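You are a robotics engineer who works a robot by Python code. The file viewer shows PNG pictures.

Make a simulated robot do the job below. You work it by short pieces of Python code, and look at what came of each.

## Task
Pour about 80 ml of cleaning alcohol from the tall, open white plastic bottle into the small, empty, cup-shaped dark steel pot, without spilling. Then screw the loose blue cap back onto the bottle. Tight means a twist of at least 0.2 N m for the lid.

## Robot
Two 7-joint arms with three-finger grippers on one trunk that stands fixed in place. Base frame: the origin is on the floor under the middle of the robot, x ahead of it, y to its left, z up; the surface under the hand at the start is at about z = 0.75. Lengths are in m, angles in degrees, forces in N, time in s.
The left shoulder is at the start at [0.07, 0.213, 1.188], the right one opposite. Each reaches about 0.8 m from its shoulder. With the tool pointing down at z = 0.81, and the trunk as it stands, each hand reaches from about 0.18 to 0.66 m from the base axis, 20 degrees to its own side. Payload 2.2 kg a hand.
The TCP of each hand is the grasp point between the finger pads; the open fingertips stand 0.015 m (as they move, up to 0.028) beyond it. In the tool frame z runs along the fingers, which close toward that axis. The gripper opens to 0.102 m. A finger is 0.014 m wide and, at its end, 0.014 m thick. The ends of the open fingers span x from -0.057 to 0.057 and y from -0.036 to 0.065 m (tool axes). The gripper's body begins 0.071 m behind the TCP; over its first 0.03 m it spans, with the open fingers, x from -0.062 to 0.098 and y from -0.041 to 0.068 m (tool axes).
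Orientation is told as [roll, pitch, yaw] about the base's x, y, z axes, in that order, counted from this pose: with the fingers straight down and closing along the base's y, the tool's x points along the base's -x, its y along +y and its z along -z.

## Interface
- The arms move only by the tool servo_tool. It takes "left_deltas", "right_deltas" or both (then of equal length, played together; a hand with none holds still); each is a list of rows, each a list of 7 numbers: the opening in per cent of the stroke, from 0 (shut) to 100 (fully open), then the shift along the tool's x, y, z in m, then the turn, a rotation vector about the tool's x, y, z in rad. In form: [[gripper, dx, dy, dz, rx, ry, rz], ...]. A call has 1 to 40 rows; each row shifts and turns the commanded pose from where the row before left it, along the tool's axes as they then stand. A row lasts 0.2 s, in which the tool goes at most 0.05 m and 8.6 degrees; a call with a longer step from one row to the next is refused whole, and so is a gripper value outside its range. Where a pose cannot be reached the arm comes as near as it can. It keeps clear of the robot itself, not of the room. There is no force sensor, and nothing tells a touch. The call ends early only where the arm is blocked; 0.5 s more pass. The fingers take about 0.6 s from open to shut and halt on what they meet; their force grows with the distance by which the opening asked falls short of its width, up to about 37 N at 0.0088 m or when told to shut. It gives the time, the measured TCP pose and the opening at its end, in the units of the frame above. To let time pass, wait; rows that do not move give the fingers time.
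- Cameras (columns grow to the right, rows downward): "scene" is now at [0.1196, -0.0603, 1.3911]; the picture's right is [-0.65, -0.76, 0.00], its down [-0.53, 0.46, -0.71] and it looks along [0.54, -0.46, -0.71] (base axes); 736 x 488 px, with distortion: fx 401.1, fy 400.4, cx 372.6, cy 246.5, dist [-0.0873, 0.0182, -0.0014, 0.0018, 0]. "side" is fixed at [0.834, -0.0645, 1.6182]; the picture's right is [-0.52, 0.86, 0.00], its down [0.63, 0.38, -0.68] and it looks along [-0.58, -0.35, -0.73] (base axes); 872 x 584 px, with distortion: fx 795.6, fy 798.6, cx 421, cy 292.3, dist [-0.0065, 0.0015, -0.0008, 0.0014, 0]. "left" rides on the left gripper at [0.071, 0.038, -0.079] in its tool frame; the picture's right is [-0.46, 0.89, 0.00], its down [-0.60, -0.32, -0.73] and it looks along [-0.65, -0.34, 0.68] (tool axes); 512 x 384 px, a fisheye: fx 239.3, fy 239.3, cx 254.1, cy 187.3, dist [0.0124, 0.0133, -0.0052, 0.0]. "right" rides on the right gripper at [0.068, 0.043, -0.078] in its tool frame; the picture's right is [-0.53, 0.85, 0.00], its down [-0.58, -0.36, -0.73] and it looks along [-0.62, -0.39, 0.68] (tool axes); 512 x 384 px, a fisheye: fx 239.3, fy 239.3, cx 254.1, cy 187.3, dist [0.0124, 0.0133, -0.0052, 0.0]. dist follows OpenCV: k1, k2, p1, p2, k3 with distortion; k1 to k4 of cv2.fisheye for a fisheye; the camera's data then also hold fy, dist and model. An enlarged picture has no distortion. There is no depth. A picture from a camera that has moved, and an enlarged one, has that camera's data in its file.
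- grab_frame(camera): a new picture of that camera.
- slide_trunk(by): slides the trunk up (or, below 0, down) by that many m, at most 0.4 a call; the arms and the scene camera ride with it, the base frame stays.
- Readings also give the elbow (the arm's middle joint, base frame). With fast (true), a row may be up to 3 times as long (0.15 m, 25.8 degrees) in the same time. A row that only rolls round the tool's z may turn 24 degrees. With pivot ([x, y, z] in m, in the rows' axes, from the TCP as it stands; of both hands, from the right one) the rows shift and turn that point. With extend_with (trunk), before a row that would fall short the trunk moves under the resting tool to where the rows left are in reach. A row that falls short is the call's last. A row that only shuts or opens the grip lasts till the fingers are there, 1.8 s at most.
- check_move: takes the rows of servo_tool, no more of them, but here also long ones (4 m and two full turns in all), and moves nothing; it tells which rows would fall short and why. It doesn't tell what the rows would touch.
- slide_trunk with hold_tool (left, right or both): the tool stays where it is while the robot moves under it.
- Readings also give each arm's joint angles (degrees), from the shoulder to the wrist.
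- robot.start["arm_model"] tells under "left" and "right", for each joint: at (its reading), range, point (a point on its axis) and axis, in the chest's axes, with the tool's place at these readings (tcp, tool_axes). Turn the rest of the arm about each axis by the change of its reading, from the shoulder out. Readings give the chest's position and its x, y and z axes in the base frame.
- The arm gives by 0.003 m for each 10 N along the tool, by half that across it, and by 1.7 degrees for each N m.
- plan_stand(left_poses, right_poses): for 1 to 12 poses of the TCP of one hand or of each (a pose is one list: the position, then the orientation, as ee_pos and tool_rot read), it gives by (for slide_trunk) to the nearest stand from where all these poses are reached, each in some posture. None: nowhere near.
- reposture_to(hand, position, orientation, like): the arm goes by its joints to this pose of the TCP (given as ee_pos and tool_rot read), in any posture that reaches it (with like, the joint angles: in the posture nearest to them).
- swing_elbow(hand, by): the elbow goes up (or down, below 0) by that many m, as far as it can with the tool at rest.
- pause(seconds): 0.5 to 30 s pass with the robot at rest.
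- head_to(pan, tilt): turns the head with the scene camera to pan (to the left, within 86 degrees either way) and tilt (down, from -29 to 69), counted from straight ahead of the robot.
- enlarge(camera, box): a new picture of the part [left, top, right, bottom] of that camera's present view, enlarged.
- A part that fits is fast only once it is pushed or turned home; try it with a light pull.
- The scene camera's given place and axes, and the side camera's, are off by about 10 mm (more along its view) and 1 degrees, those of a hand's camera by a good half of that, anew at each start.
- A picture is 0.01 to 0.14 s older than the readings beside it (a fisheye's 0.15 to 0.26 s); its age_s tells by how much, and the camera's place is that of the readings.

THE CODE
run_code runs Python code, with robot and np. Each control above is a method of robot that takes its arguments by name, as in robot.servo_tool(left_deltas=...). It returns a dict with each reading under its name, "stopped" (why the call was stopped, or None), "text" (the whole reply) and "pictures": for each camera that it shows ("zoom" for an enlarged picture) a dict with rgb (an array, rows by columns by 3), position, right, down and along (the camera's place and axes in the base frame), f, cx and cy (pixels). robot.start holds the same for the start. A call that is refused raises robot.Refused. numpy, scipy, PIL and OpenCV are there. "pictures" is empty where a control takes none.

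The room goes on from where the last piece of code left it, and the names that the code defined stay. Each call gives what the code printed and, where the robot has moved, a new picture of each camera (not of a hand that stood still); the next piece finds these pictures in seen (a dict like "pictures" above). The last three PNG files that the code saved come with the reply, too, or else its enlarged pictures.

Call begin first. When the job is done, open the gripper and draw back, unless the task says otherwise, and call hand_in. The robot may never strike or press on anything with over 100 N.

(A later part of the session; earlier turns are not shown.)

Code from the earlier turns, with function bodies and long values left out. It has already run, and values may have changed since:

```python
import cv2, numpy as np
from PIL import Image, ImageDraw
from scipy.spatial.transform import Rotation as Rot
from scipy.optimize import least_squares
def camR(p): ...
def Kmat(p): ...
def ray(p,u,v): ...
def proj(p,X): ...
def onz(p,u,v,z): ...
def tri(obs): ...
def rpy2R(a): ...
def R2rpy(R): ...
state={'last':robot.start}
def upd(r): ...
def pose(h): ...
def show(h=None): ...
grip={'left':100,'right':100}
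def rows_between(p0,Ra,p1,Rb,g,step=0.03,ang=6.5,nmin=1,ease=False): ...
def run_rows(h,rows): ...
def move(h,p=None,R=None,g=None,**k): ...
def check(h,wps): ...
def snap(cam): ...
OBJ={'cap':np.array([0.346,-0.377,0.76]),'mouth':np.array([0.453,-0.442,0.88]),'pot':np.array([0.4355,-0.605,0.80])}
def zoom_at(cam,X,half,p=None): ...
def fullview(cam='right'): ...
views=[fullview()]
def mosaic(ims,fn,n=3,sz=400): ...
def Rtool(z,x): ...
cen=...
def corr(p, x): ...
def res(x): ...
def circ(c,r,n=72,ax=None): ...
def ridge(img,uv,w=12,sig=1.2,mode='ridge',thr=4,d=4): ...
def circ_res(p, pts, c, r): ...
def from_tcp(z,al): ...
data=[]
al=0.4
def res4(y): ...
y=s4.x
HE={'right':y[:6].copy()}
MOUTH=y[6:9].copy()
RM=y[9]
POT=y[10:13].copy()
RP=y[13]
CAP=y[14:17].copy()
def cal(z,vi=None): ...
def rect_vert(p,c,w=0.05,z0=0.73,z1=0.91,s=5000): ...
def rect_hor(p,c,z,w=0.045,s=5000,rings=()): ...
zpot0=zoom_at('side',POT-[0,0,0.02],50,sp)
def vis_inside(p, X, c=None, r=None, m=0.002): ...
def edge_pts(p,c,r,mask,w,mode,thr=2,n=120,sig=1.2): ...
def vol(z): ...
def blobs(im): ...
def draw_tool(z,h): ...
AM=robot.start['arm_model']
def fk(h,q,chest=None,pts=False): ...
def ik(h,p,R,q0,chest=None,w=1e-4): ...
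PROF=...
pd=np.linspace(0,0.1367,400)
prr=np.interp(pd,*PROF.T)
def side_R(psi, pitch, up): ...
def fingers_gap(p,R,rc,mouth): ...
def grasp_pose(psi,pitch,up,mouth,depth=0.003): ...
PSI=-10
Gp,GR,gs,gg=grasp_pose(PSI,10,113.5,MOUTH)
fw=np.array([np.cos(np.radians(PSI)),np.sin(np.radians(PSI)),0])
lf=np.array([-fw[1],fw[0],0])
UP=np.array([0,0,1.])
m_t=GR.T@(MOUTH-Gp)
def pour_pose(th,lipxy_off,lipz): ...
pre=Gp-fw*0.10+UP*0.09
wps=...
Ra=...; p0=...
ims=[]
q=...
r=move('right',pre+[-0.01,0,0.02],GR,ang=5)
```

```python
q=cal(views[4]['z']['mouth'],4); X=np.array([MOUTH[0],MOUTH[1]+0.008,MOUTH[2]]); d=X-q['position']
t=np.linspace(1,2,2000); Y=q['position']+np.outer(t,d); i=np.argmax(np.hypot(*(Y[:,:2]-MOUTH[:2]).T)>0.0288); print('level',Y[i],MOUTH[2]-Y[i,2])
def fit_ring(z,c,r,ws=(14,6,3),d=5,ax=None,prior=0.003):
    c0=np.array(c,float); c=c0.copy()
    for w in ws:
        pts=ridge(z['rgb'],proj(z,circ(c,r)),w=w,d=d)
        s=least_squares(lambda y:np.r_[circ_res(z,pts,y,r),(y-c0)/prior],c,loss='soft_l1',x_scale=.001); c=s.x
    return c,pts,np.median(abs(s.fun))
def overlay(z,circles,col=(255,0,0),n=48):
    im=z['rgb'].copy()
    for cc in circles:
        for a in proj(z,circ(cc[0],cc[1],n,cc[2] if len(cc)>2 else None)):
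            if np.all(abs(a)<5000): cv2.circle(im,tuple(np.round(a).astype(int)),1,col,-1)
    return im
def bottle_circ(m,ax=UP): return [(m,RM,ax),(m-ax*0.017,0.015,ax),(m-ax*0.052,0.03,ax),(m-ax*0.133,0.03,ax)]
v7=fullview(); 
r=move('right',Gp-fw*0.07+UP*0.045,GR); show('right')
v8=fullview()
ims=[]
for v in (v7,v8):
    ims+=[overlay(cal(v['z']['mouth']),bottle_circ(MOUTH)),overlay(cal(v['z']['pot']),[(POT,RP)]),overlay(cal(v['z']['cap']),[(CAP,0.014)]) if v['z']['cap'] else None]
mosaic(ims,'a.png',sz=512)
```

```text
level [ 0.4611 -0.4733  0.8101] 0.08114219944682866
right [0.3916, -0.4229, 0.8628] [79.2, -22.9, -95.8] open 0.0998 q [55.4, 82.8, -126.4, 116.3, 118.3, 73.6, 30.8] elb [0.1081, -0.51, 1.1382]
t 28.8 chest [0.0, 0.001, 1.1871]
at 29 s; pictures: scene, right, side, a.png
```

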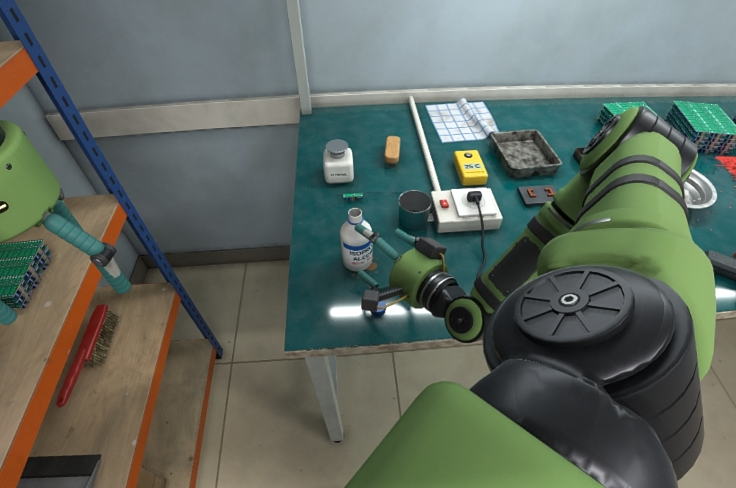

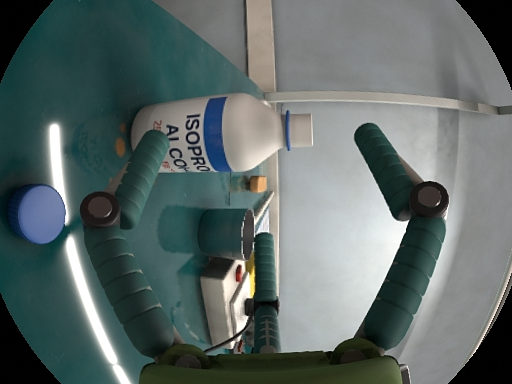

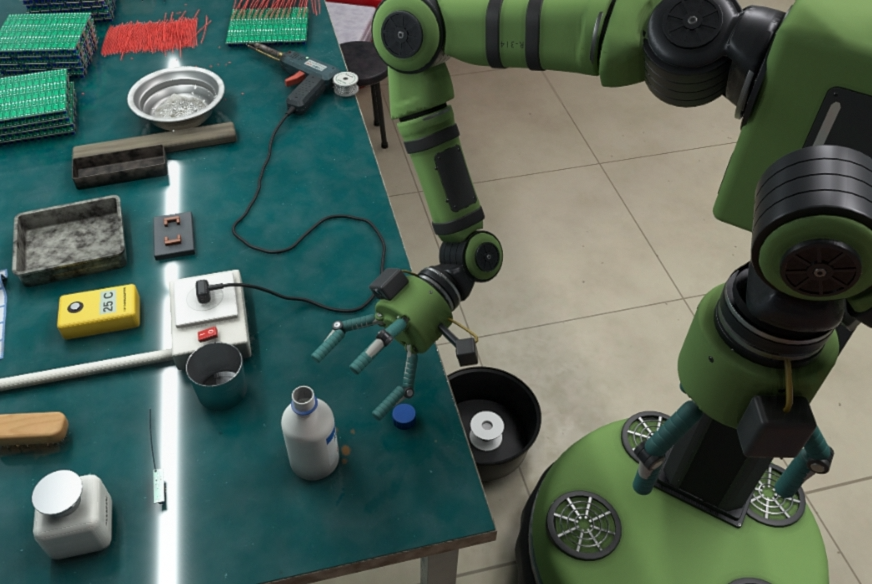

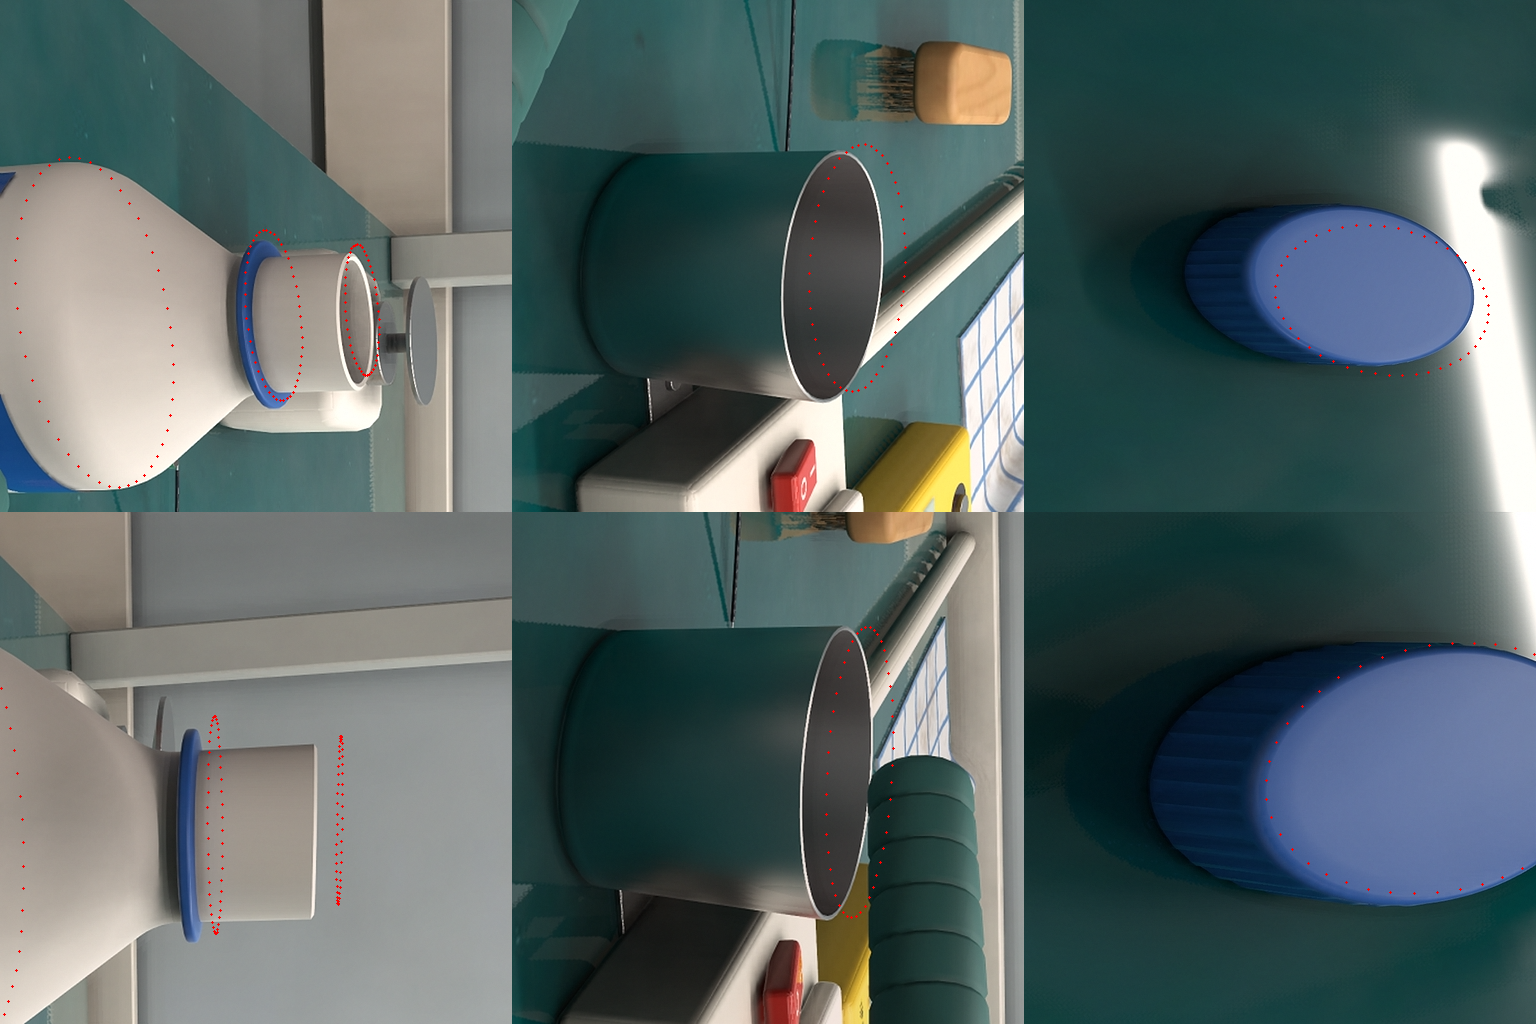

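```python
views+= [v7,v8]
cen+=[{'cap':(338/1.28,286/1.28)},{}]
def local_pts(z,uv,c,r):
    o,d=ray(z,*uv); c=o+d*((c-o)@d); c,pts,m=fit_ring(z,c,r,ws=(10,6,3)); print(len(pts),m); return pts
data.append((7,v7['z']['mouth'],6,local_pts(cal(v7['z']['mouth']),(356,321),MOUTH,RM)))
data.append((7,v7['z']['pot'],10,local_pts(cal(v7['z']['pot']),(320,277),POT,RP)))
data.append((8,v8['z']['pot'],10,local_pts(cal(v8['z']['pot']),(324,261),POT,RP)))
ptobs=[(8,v8['z']['mouth'],6,(315.5,319.5))]
def res5(y):
    d=y[17:].reshape(-1,6)
    def C(z,vi): return corr(corr(from_tcp(z,al),y[:6]),d[vi])
    o=[0.25*circ_res(C(z,vi),pts,y[o:o+3],y[o+3]) for vi,z,o,pts in data]
    for vi,(v,c) in enumerate(zip(views,cen)):
        if 'cap' in c: o.append(0.4*(proj(C(v['z']['cap'],vi),y[14:17])[0]-np.array(c['cap'])*1.28))
    for vi,z,oo,uv in ptobs: o.append(0.5*(proj(C(z,vi),y[oo:oo+3])[0]-uv))
    o.append((d/np.array([.0012]*3+[.0007]*3)).ravel()); o.append(y[:3]/0.01); o.append(y[3:6]/0.005)
    return np.concatenate(o)
s5=least_squares(res5,np.r_[y[:17],np.zeros(6*len(views))],loss='soft_l1',f_scale=3,x_scale=0.001); y5=s5.x
print(y5[:17]); print(y5[17:].reshape(-1,6)); print(np.sqrt(np.diag(np.linalg.inv(s5.jac.T@s5.jac)))[:17])
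HE['right']=y5[:6].copy(); MOUTH=y5[6:9].copy(); RM=y5[9]; POT=y5[10:13].copy(); RP=y5[13]; CAP=y5[14:17].copy(); dV=y5[17:].reshape(-1,6).copy()
def cal(z,vi=None):
    q=corr(from_tcp(z,al),HE['right'])
    return corr(q,dV[vi]) if vi is not None else q
ims=[]
for v in (v7,v8):
    ims+=[overlay(cal(v['z']['mouth']),bottle_circ(MOUTH)),overlay(cal(v['z']['pot']),[(POT,RP)]),overlay(cal(v['z']['cap']),[(CAP,0.014)]) if v['z']['cap'] else None]
mosaic(ims,'a.png',sz=512)
```

```text
72 0.7496642616821003
62 1.2358858391446557
69 0.4910493505190951
[-0.0078 -0.0073 -0.008  -0.0058 -0.0069 -0.0051  0.4609 -0.4441  0.8892
  0.0114  0.4416 -0.6081  0.8106  0.0343  0.3542 -0.3798  0.7654]
[[-0.0006  0.0004 -0.0001  0.0001 -0.0006 -0.001 ]
 [ 0.0004  0.0005 -0.0025  0.      0.0003  0.0004]
 [ 0.0005  0.0004 -0.0002  0.0005 -0.0001  0.0003]
 [ 0.0017 -0.0003  0.0032 -0.0004  0.0002  0.0014]
 [ 0.0003 -0.0002  0.0006 -0.0001  0.0002 -0.    ]
 [ 0.0013  0.0005 -0.0006 -0.0003  0.0014 -0.0004]
 [-0.0021  0.0008 -0.0054 -0.0007 -0.0009  0.0002]
 [-0.0024 -0.0042  0.0088 -0.0002 -0.0006  0.0003]
 [ 0.0004  0.0005 -0.0005  0.001   0.0001 -0.0013]]
[0.0016 0.0016 0.0019 0.0005 0.0006 0.0015 0.0004 0.0004 0.0006 0.0001
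 0.0004 0.0009 0.0009 0.0002 0.0007 0.0008 0.0012]
at 29 s; pictures: a.png
```

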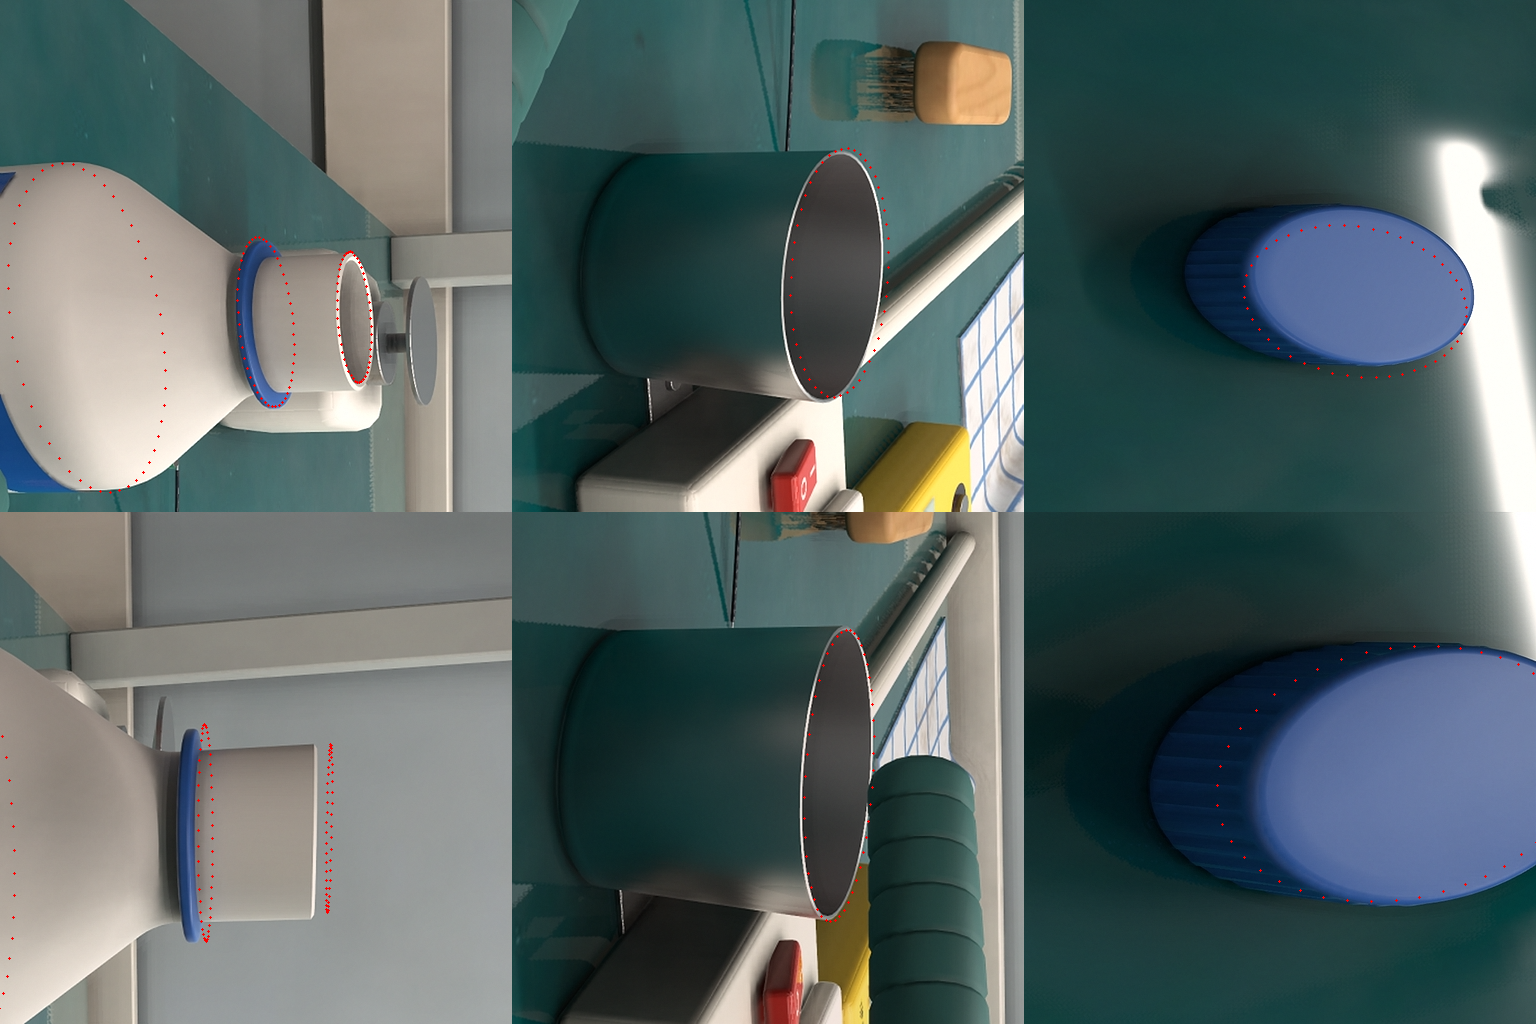

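```python
def fsc(z,s): q=dict(z); q['f']=z['f']*(1+s); return q
for al_ in (0,0.5,1):
  def res6(y):
    d=y[18:].reshape(-1,6)
    def C(z,vi): return fsc(corr(corr(from_tcp(z,al_),y[:6]),d[vi]),y[17])
    o=[0.25*circ_res(C(z,vi),pts,y[o:o+3],y[o+3]) for vi,z,o,pts in data]
    for vi,(v,c) in enumerate(zip(views,cen)):
        if 'cap' in c: o.append(0.4*(proj(C(v['z']['cap'],vi),y[14:17])[0]-np.array(c['cap'])*1.28))
    for vi,z,oo,uv in ptobs: o.append(0.5*(proj(C(z,vi),y[oo:oo+3])[0]-uv))
    o.append((d/np.array([.0012]*3+[.0007]*3)).ravel()); o.append(y[:3]/0.01); o.append(y[3:6]/0.005)
    return np.concatenate(o)
  s6=least_squares(res6,np.r_[y5[:17],0,y5[17:]],loss='soft_l1',f_scale=3,x_scale=0.001); print(al_,s6.cost,s5.cost,s6.x[:18]); 
  if al_==0.5: print(s6.x[18:].reshape(-1,6)); y6=s6.x.copy()
print([ (v['age_s'],[z['age_s'] for z in v['z'].values() if z]) for v in views])
```

```text
0 106.6222408427589 103.00871637631434 [-0.0072 -0.0084 -0.0056 -0.0057 -0.0072 -0.0061  0.4612 -0.4441  0.8887
  0.0113  0.4423 -0.6067  0.8113  0.034   0.3552 -0.3805  0.7653  0.014 ]
0.5 97.45878889517611 103.00871637631434 [-0.0079 -0.0079 -0.0069 -0.006  -0.007  -0.0073  0.4608 -0.4442  0.8889
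  0.0114  0.4416 -0.6075  0.8108  0.0342  0.3543 -0.3798  0.7645  0.0124]
[[-0.0005  0.0004  0.      0.0001 -0.0005 -0.0015]
 [ 0.0004  0.0003 -0.0026  0.0001  0.0004  0.0005]
 [ 0.0002  0.0004 -0.0001  0.0005 -0.0003  0.0002]
 [ 0.0016 -0.0004  0.0026 -0.0002  0.0001  0.0015]
 [-0.0001  0.      0.0003 -0.0002  0.0001 -0.    ]
 [ 0.002   0.0005 -0.0002 -0.0003  0.0015 -0.0008]
 [-0.0022  0.0007 -0.0054 -0.0005 -0.0009  0.0002]
 [-0.0023 -0.0032  0.0076 -0.0004 -0.0007  0.0007]
 [ 0.0005  0.0004 -0.0004  0.0009  0.0003 -0.001 ]]
1 94.14939510889153 103.00871637631434 [-0.0086 -0.0073 -0.0082 -0.0063 -0.0067 -0.0087  0.4604 -0.4442  0.889
  0.0114  0.4409 -0.6085  0.8104  0.0344  0.3533 -0.3791  0.7635  0.0108]
[(0.241, [0.241, 0.241, 0.241]), (0.215, [0.215, 0.215, 0.215]), (0.222, [0.222, 0.222]), (0.232, [0.232, 0.232, 0.232]), (0.243, [0.243, 0.243, 0.243]), (0.216, [0.216, 0.216, 0.216]), (0.222, [0.222, 0.222]), (0.238, [0.238, 0.238, 0.238]), (0.241, [0.241, 0.241, 0.241])]
at 29 s; pictures: none, as the robot has not moved
```

```python
MOUTH=np.array([0.4609,-0.4441,0.8888]); POT=np.array([0.4416,-0.6078,0.8108]); RP=0.0342; TAB=0.751; MOUTH0=MOUTH.copy()
OBJ.update(mouth=MOUTH,pot=POT,cap=CAP)
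def wait(t=0.5): return upd(robot.pause(seconds=t))
wait(); v8b=fullview()
c,pts,m=fit_ring(cal(v8b['z']['pot']),POT,RP); print('pot here',c,m)
Gp,GR,gs,gg=grasp_pose(PSI,10,113.5,MOUTH); print(Gp,gs)
move('right',Gp+UP*0.035,GR,step=0.012); wait(); show('right')
hp=snap('right'); Image.fromarray(cv2.resize(overlay(cal(hp),bottle_circ(MOUTH)),None,fx=2,fy=2)).save('a.png')
z=zoom_at('side',MOUTH-UP*0.05,80); Image.fromarray(z['rgb']).save('b.png')
Image.fromarray(overlay(cal(v8b['z']['mouth']),bottle_circ(MOUTH))).save('c.png')
```

```text
pot here [ 0.4414 -0.6071  0.8118] 0.47122136565873646
[ 0.4596 -0.4344  0.8152] [0.0736 0.0093 0.0466]
right [0.4581, -0.4346, 0.8492] [79.1, -22.9, -95.8] open 0.0998 q [57.8, 76.0, -121.2, 105.5, 124.3, 66.0, 32.5] elb [0.1432, -0.4989, 1.1208]
t 31.5 chest [0.0002, 0.001, 1.1871]
at 32 s; pictures: scene, right, side, a.png, b.png, c.png
```

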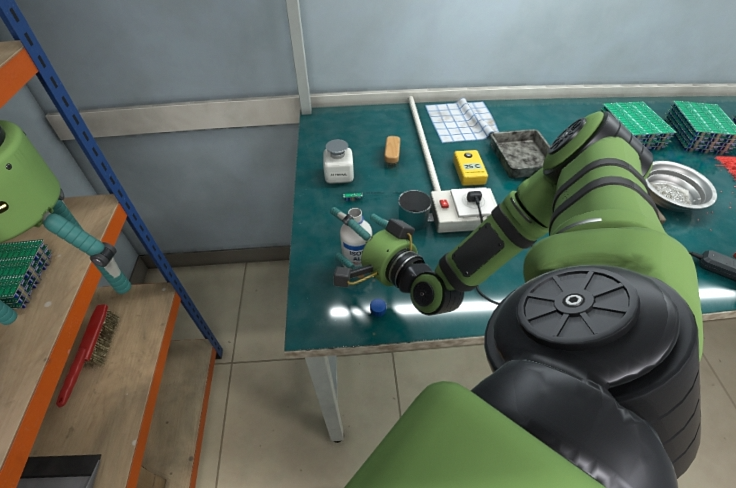

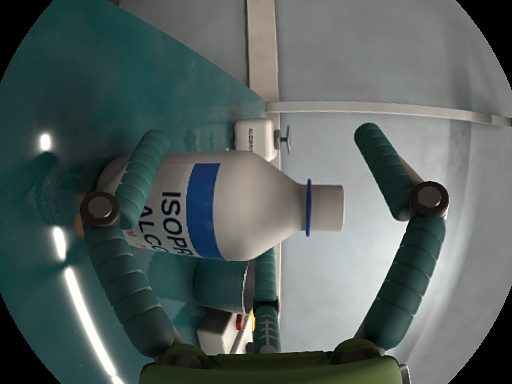

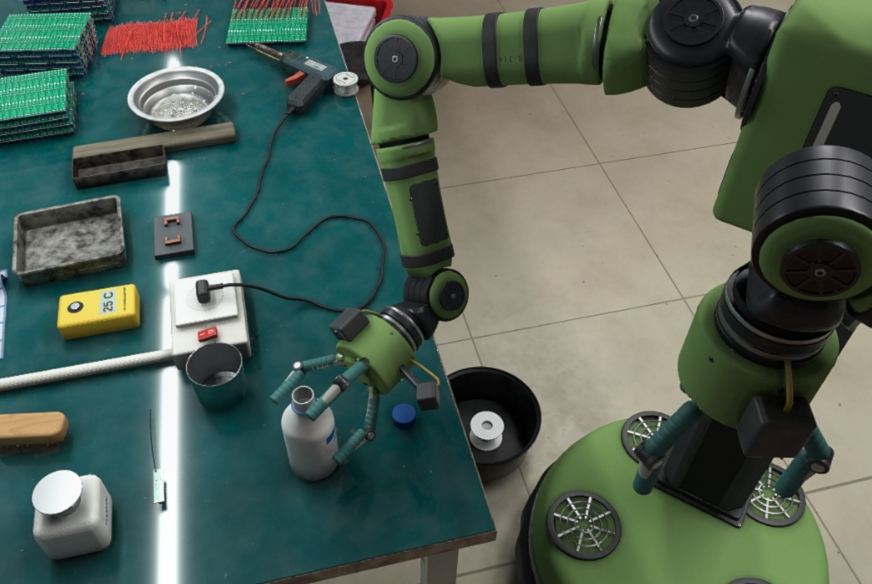

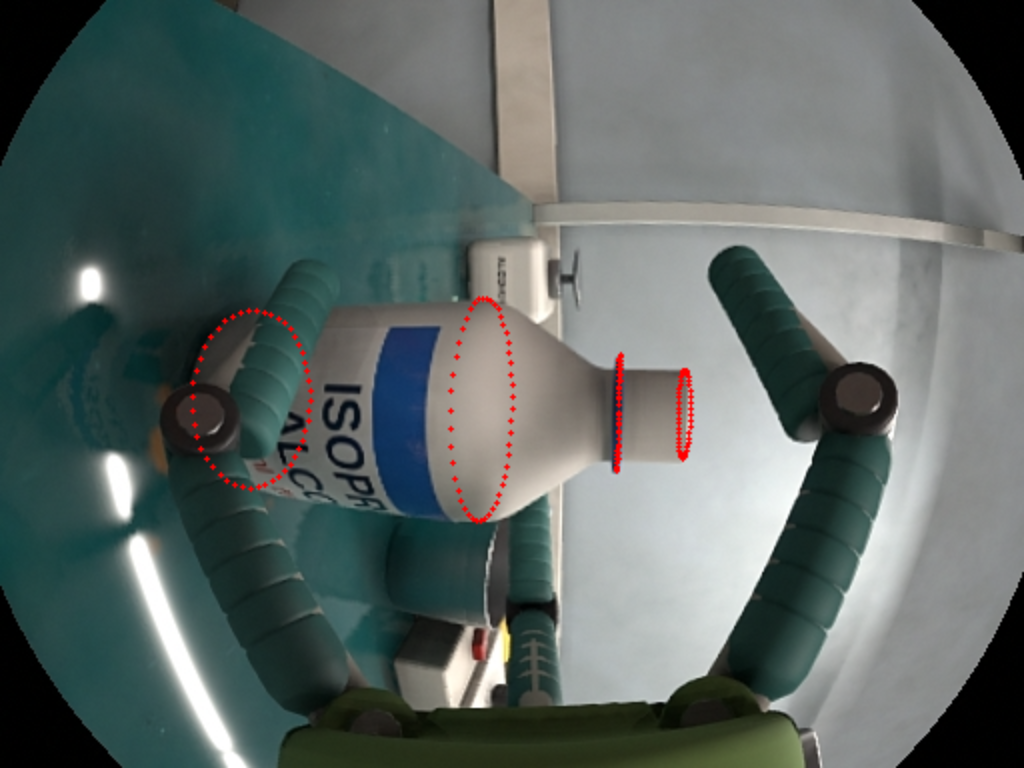

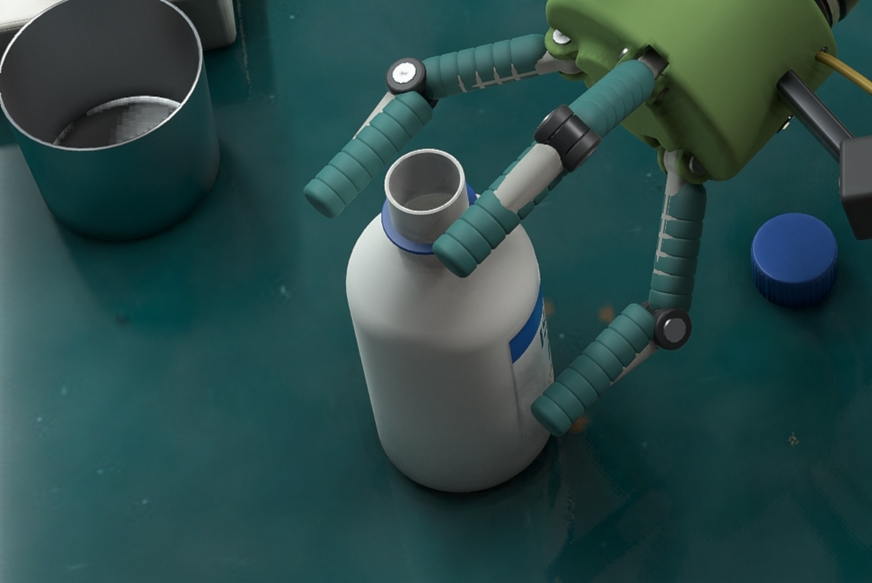

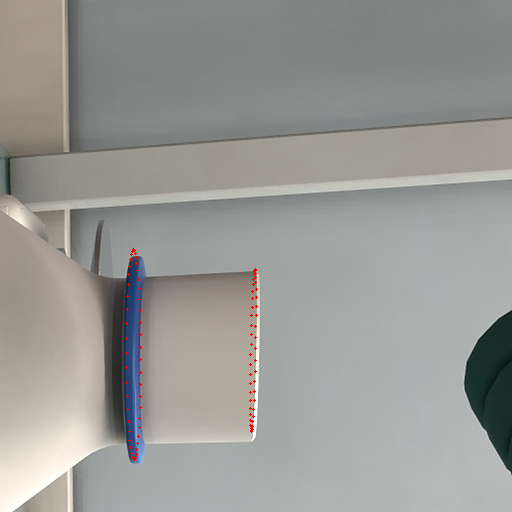

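```python
def grip_to(h,gs_,extra=1):
    r=None
    rows=[[float(g),0,0,0,0,0,0] for g in gs_]+[[float(gs_[-1]),0,0,0,0,0,0]]*extra
    r=run_rows(h,rows); grip[h]=gs_[-1]; return r
move('right',Gp,GR,step=0.01); wait(); show('right')
grip_to('right',[94,88,83]); wait(); show('right')
hp=snap('right'); Image.fromarray(overlay(dict(cal(hp)),bottle_circ(MOUTH),n=16)).resize((1024,768)).save('a.png')
zsb=zoom_at('side',MOUTH-UP*0.05,80); Image.fromarray(zsb['rgb']).save('b.png')
```

```text
right [0.4596, -0.4332, 0.8159] [79.1, -22.9, -95.4] open 0.0998 q [53.2, 70.2, -121.2, 97.8, 123.1, 68.4, 37.2] elb [0.1632, -0.4912, 1.0986]
t 33.3 chest [0.0001, 0.001, 1.1871]
right [0.4597, -0.4332, 0.8161] [79.1, -22.9, -95.4] open 0.0824 q [53.3, 70.2, -121.2, 97.8, 123.1, 68.3, 37.2] elb [0.1632, -0.4912, 1.0986]
t 35.4 chest [0.0001, 0.001, 1.1871]
at 35 s; pictures: scene, right, side, a.png, b.png
```

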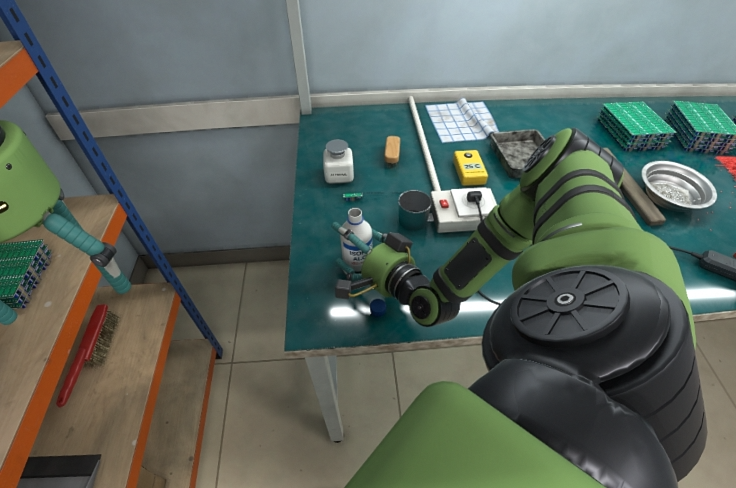

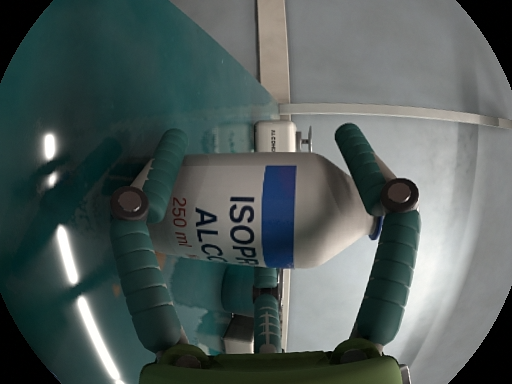

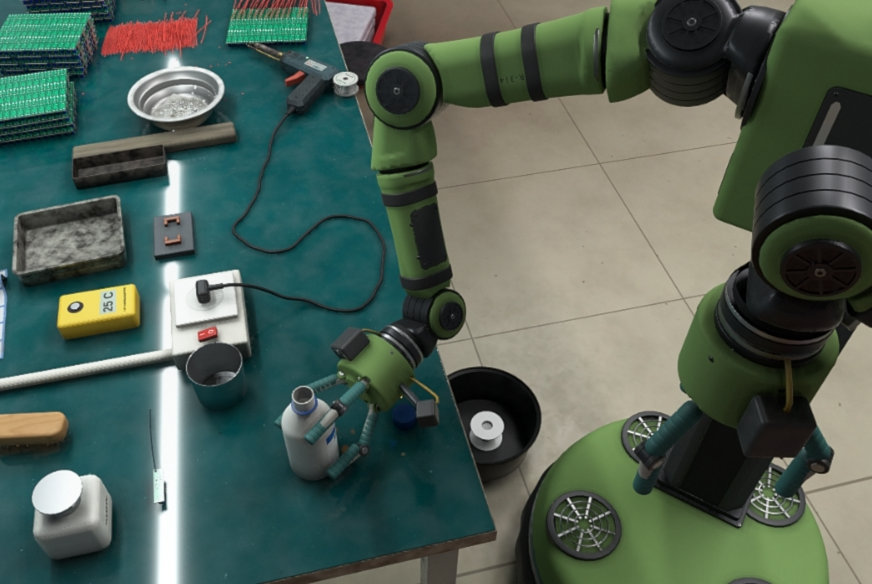

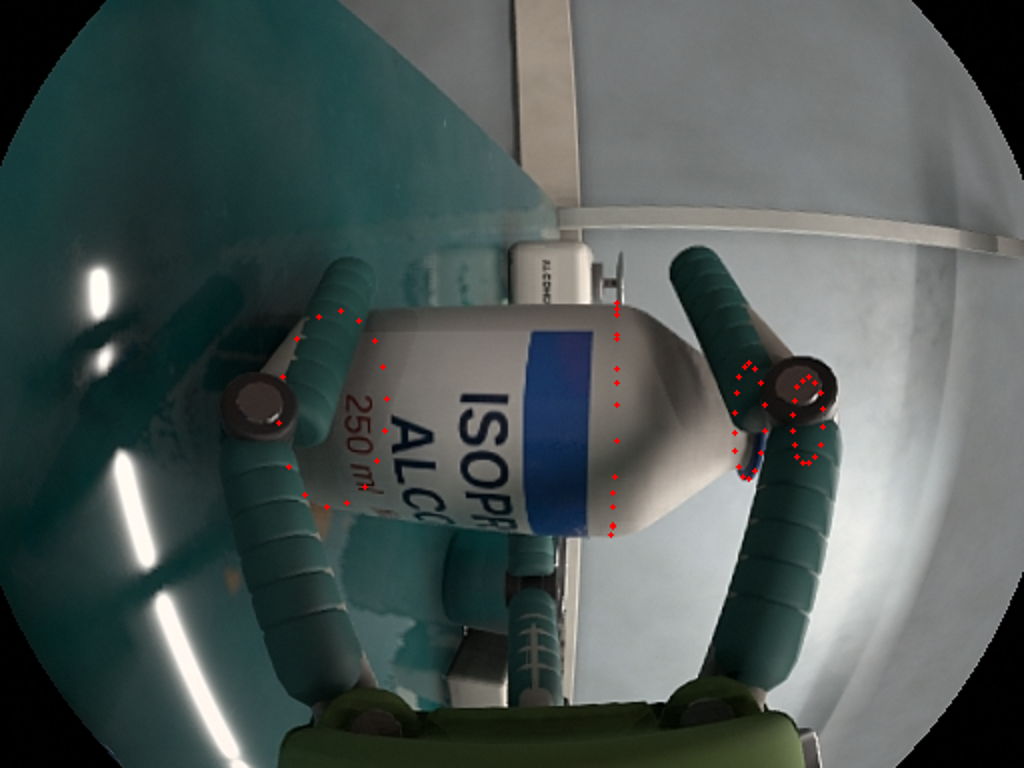

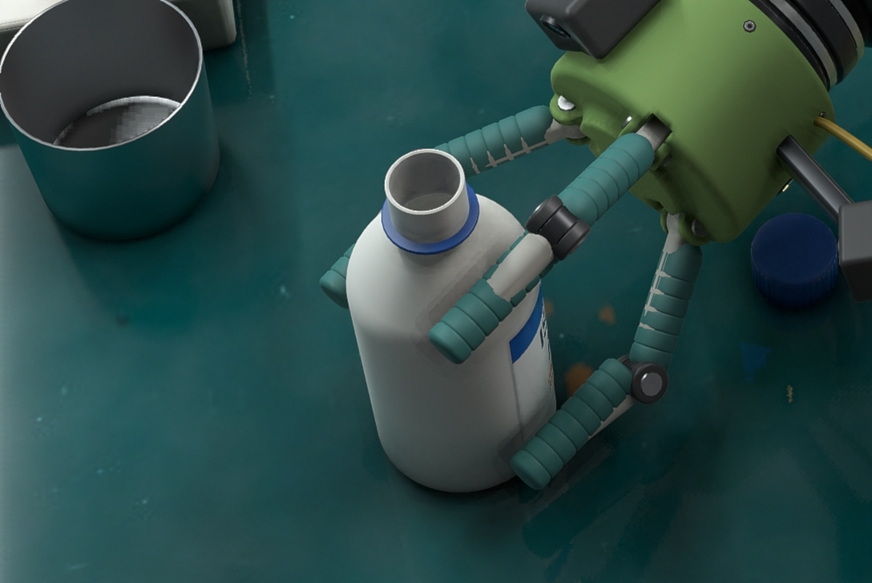

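```python
move('right',Gp+[0,0.0002,0.0005],GR)
for gl in ([79.5],[76],[72.5],[68]):
    grip_to('right',gl); print(gl,state['last']['right_opening'])
wait(); show('right')
hp_g=snap('right'); 
z=zoom_at('side',MOUTH-UP*0.05,80); Image.fromarray(z['rgb']).save('b.png')
Image.fromarray(((z['rgb'].astype(int)+zsb['rgb'])//2).astype(np.uint8)).save('a.png')
```

```text
pose err [ 0.002  -0.0019 -0.0012] 0.64
[79.5] 0.0784
[76] 0.0756
[72.5] 0.0743
[68] 0.074
right [0.4617, -0.4362, 0.8148] [79.2, -23.5, -95.8] open 0.074 q [53.2, 70.0, -120.9, 97.7, 123.7, 68.6, 36.4] elb [0.1615, -0.4869, 1.1004]
t 44.1 chest [-0.0, 0.0009, 1.1872]
at 46 s; pictures: scene, right, side, b.png, a.png
```

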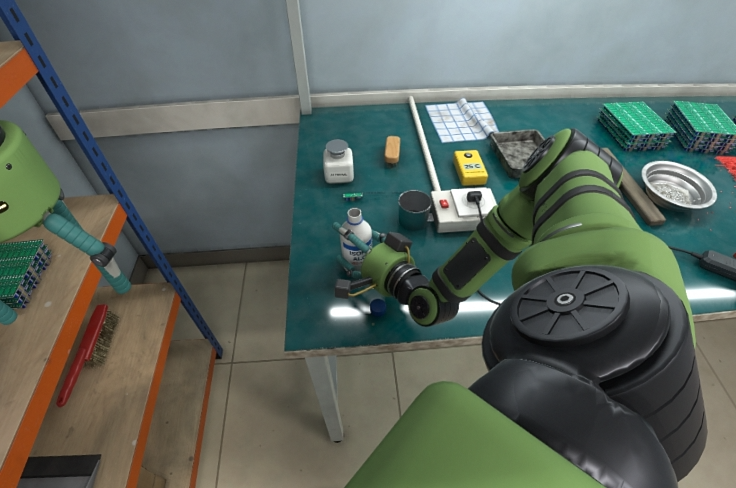

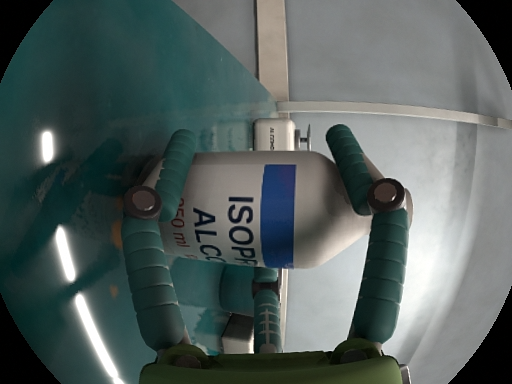

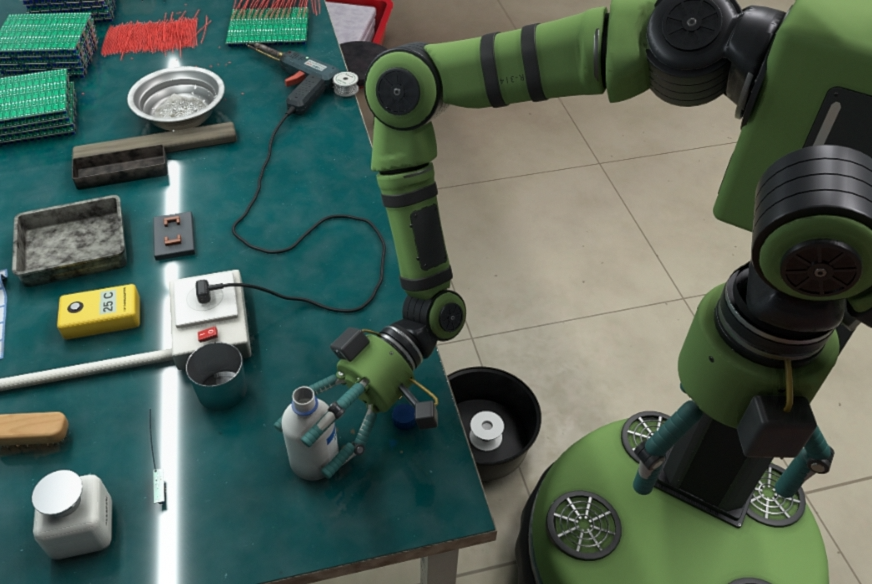

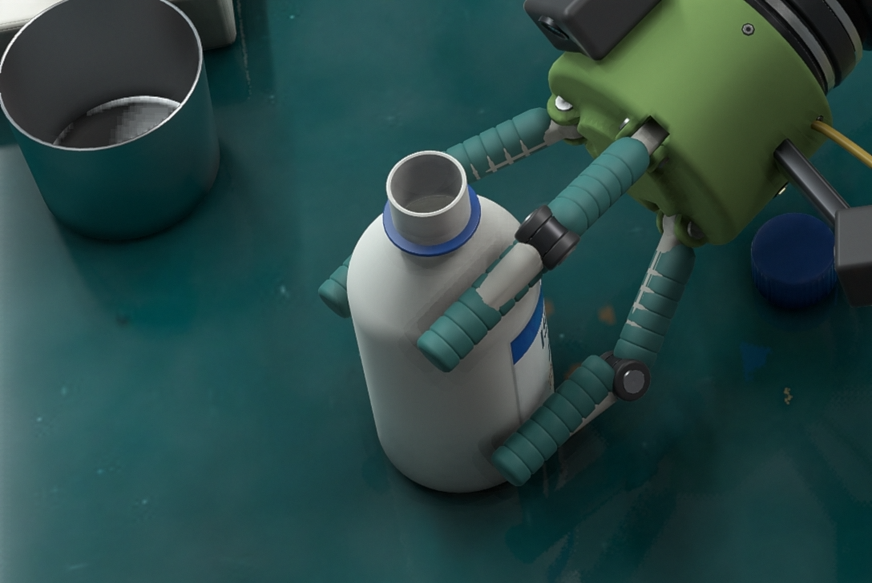

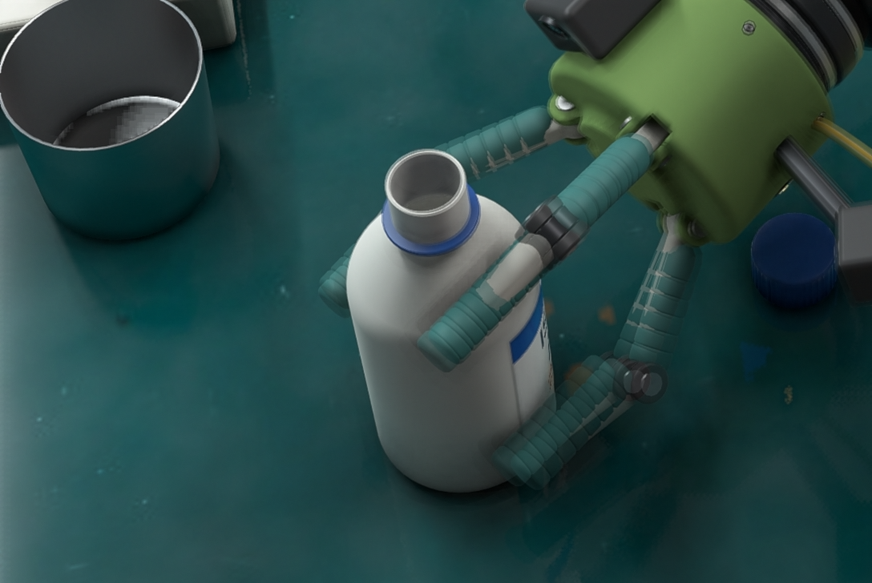

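```python
# side camera calibration
zs_m=zsb; zs_p=zpot0
def side_fit():
    D=[]
    o,d=ray(zs_m,425,181); c=o+d*((MOUTH0-o)@d); c,pm,m=fit_ring(zs_m,c,RM,ws=(8,4,3),d=4); print(len(pm),m)
    o,d=ray(zs_p,419,216); c=o+d*((POT-o)@d); c,pp,m=fit_ring(zs_p,c,RP,ws=(10,5,3),d=5,prior=0.02); print(len(pp),m)
    f=lambda x:np.r_[0.15*circ_res(corr(zs_m,x),pm,MOUTH0,RM),0.1*circ_res(corr(zs_p,x),pp,POT,RP),0.2*(proj(corr(zs_m,x),CAP)[0]-[794,246]),x[:3]/0.012,x[3:]/np.array([.007,.007,.012])]
    s=least_squares(f,np.zeros(6),x_scale=.001); print(s.x,s.fun[-8:],np.abs(s.fun[:-8]).mean()); return s.x
HE['side']=side_fit()
def cs(z): return corr(z,HE['side'])
# dead-reckoned commanded pose with mild correction from the noisy readings
est={'right':(np.array([0.4604,-0.4347,0.8153]),rpy2R([79.15,-23.2,-95.7])),'left':pose('left')}
def blend(h,K):
    p,R=est[h]; pm,Rm=pose(h)
    est[h]=(p+K*(pm-p),R@Rot.from_rotvec(K*Rot.from_matrix(R.T@Rm).as_rotvec()).as_matrix())
def path(h,wps,K=0.3,g=None,**k):
    if g is not None: grip[h]=g
    p0,Ra=est[h]; rows=[]
    for p,R in wps:
        p=p0 if p is None else np.array(p,float); R=Ra if R is None else R
        rows+=rows_between(p0,Ra,p,R,grip[h],**k); p0,Ra=p,R
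    r=run_rows(h,rows); est[h]=(p0,Ra)
    pm,Rm=pose(h); ea=np.degrees(Rot.from_matrix(Ra.T@Rm).magnitude())
    if r.get('stopped') or np.linalg.norm(pm-p0)>0.005 or ea>1.5:
        print('  off by',pm-p0,round(ea,2)); print(r['text'][:300] if r.get('stopped') else '',end=''); 
        if K>0: K=1
    blend(h,K); return r
def go(h,p=None,R=None,**k): return path(h,[(p,R)],**k)
Gp,GR=est['right']; m_t=GR.T@(MOUTH+[0.0003,0.0003,0]-Gp); a_t=GR.T@UP
def bottle(h='right'):
    p,R=est[h]; return p+R@m_t,R@a_t
go('right',Gp+UP*0.03,step=0.006); wait(); show('right')
hp=snap('right'); Image.fromarray(((hp['rgb'].astype(int)+hp_g['rgb'])//2).astype(np.uint8)).resize((1024,768)).save('a.png')
z=zoom_at('side',MOUTH-UP*0.03,80); Image.fromarray(overlay(cs(z),bottle_circ(*bottle())+[(POT,RP)])).save('b.png')
```

```text
72 0.2698892488953027
56 0.4818604847337322
[ 0.011  -0.0023  0.0048 -0.0049 -0.0031  0.0095] [ 0.4237  0.6006  0.9152 -0.1917  0.3995 -0.6996 -0.4474  0.7903] 0.0653686557973569
right [0.4595, -0.4368, 0.8457] [79.1, -23.4, -95.4] open 0.0721 q [55.9, 75.6, -119.5, 104.4, 123.6, 65.5, 32.6] elb [0.1439, -0.4994, 1.121]
t 50.5 chest [-0.0, 0.0008, 1.1871]
at 50 s; pictures: scene, right, side, a.png, b.png
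```

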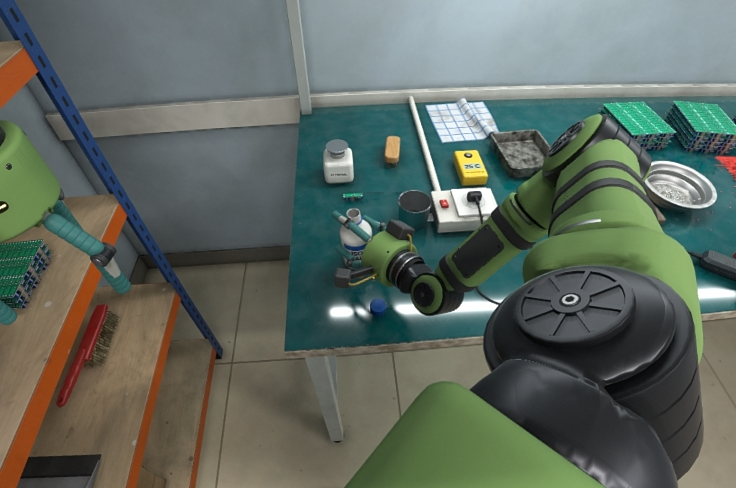

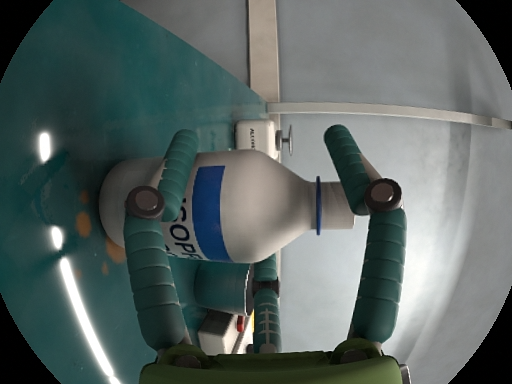

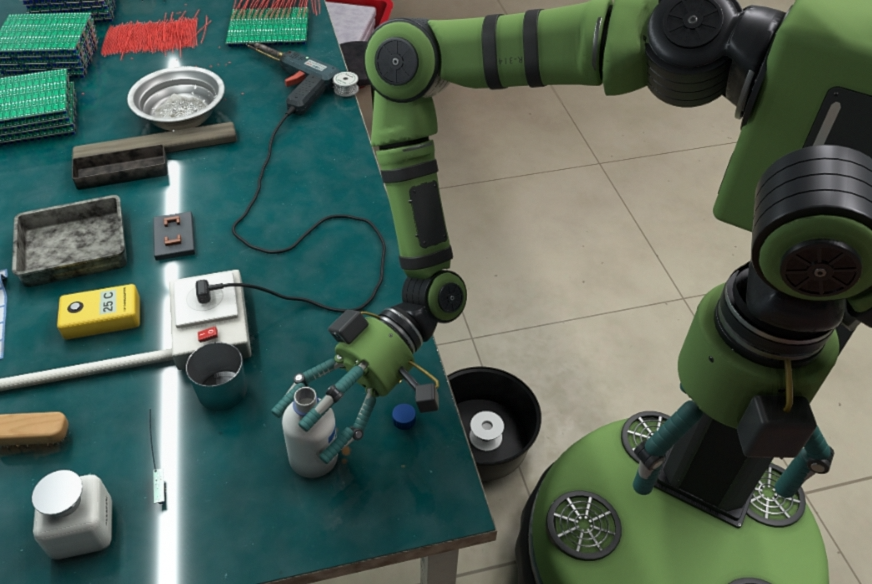

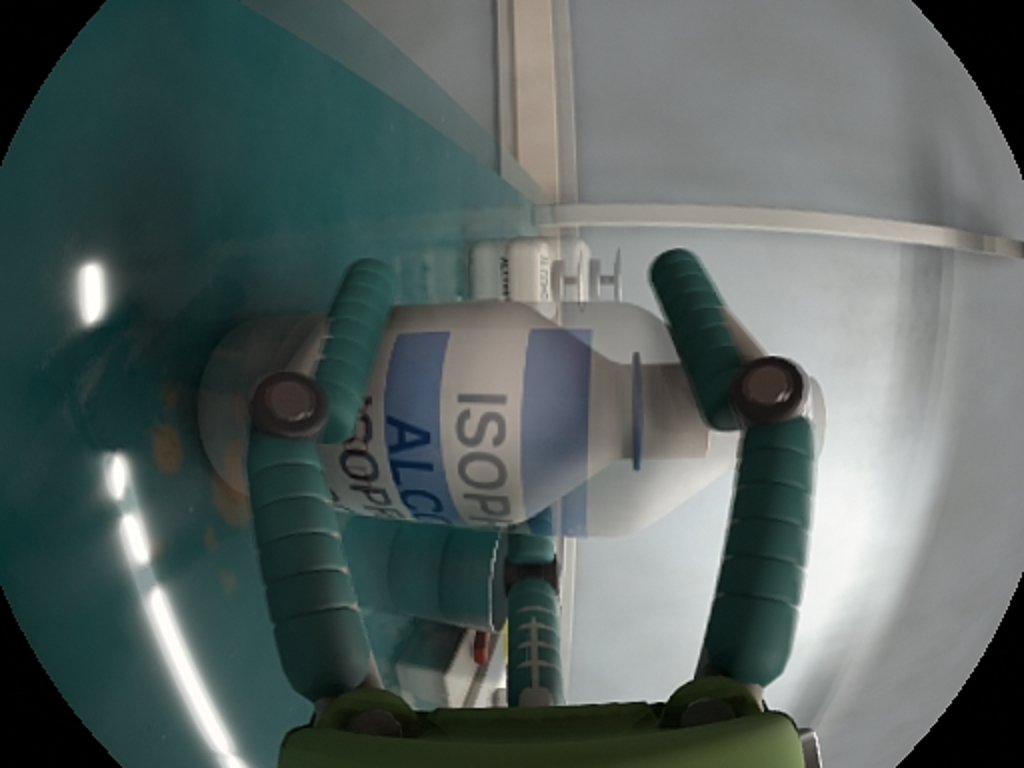

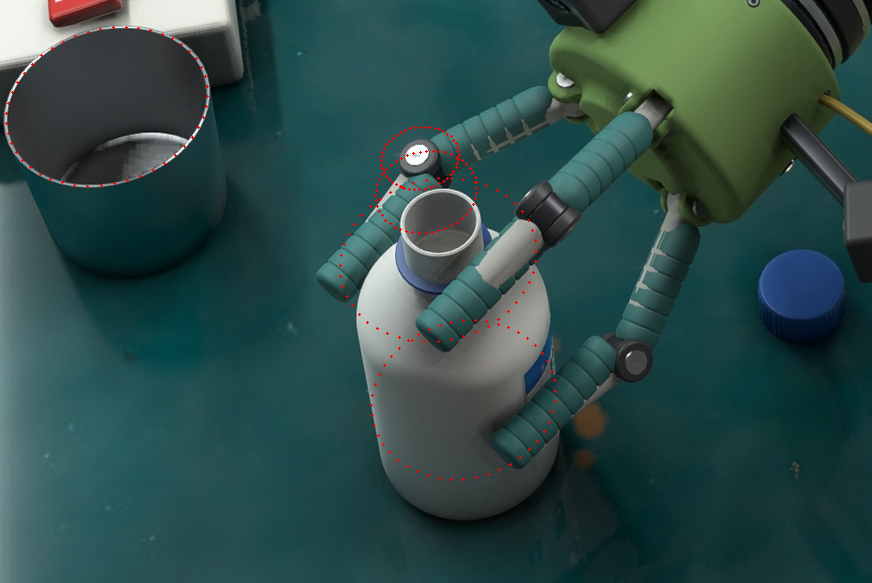

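```python
hp=snap('right'); 
z1=dict(robot.enlarge(camera='right',box=[90,110,250,280])['pictures']['zoom']); z1['pose']=pose('right')
z2=dict(robot.enlarge(camera='right',box=[240,120,400,300])['pictures']['zoom']); z2['pose']=pose('right')
z3=zoom_at('scene',MOUTH-UP*0.05,45)
mosaic([overlay(cal(z1),bottle_circ(MOUTH)),overlay(cal(z2),bottle_circ(MOUTH))],'a.png',n=2,sz=600)
Image.fromarray(z3['rgb']).save('b.png')
z=zoom_at('side',MOUTH-UP*0.05,60); Image.fromarray(overlay(cs(z),bottle_circ(MOUTH))).save('c.png')
print(state['last']['text'])
```

```text
clock: 50.5
left_ee_pos: [0.4563, -0.0519, 1.1161]
left_tool_rot: [-0.1, 0.0, 0.1]
left_opening: 0.0999
left_joint angles: [93.7, 0.8, -66.8, 77.4, 88.6, -113.5, 77.2]
left_elbow: [0.3738, 0.1935, 1.22]
right_ee_pos: [0.4595, -0.4368, 0.8457]
right_tool_rot: [79.1, -23.4, -95.4]
right_opening: 0.0721
right_joint angles: [55.9, 75.6, -119.5, 104.4, 123.6, 65.5, 32.6]
right_elbow: [0.1439, -0.4994, 1.121]
trunk travel left (down, up): [-0.725, 0.215]
chest position: [-0.0, 0.0008, 1.1871]
chest axes: [[1.0, 0.0, 0.0], [0.0, 1.0, 0.0], [0.0, 0.0, 1.0]]
head pan, tilt: [-50.0, 50.0]
at 50 s; pictures: a.png, b.png, c.png
```

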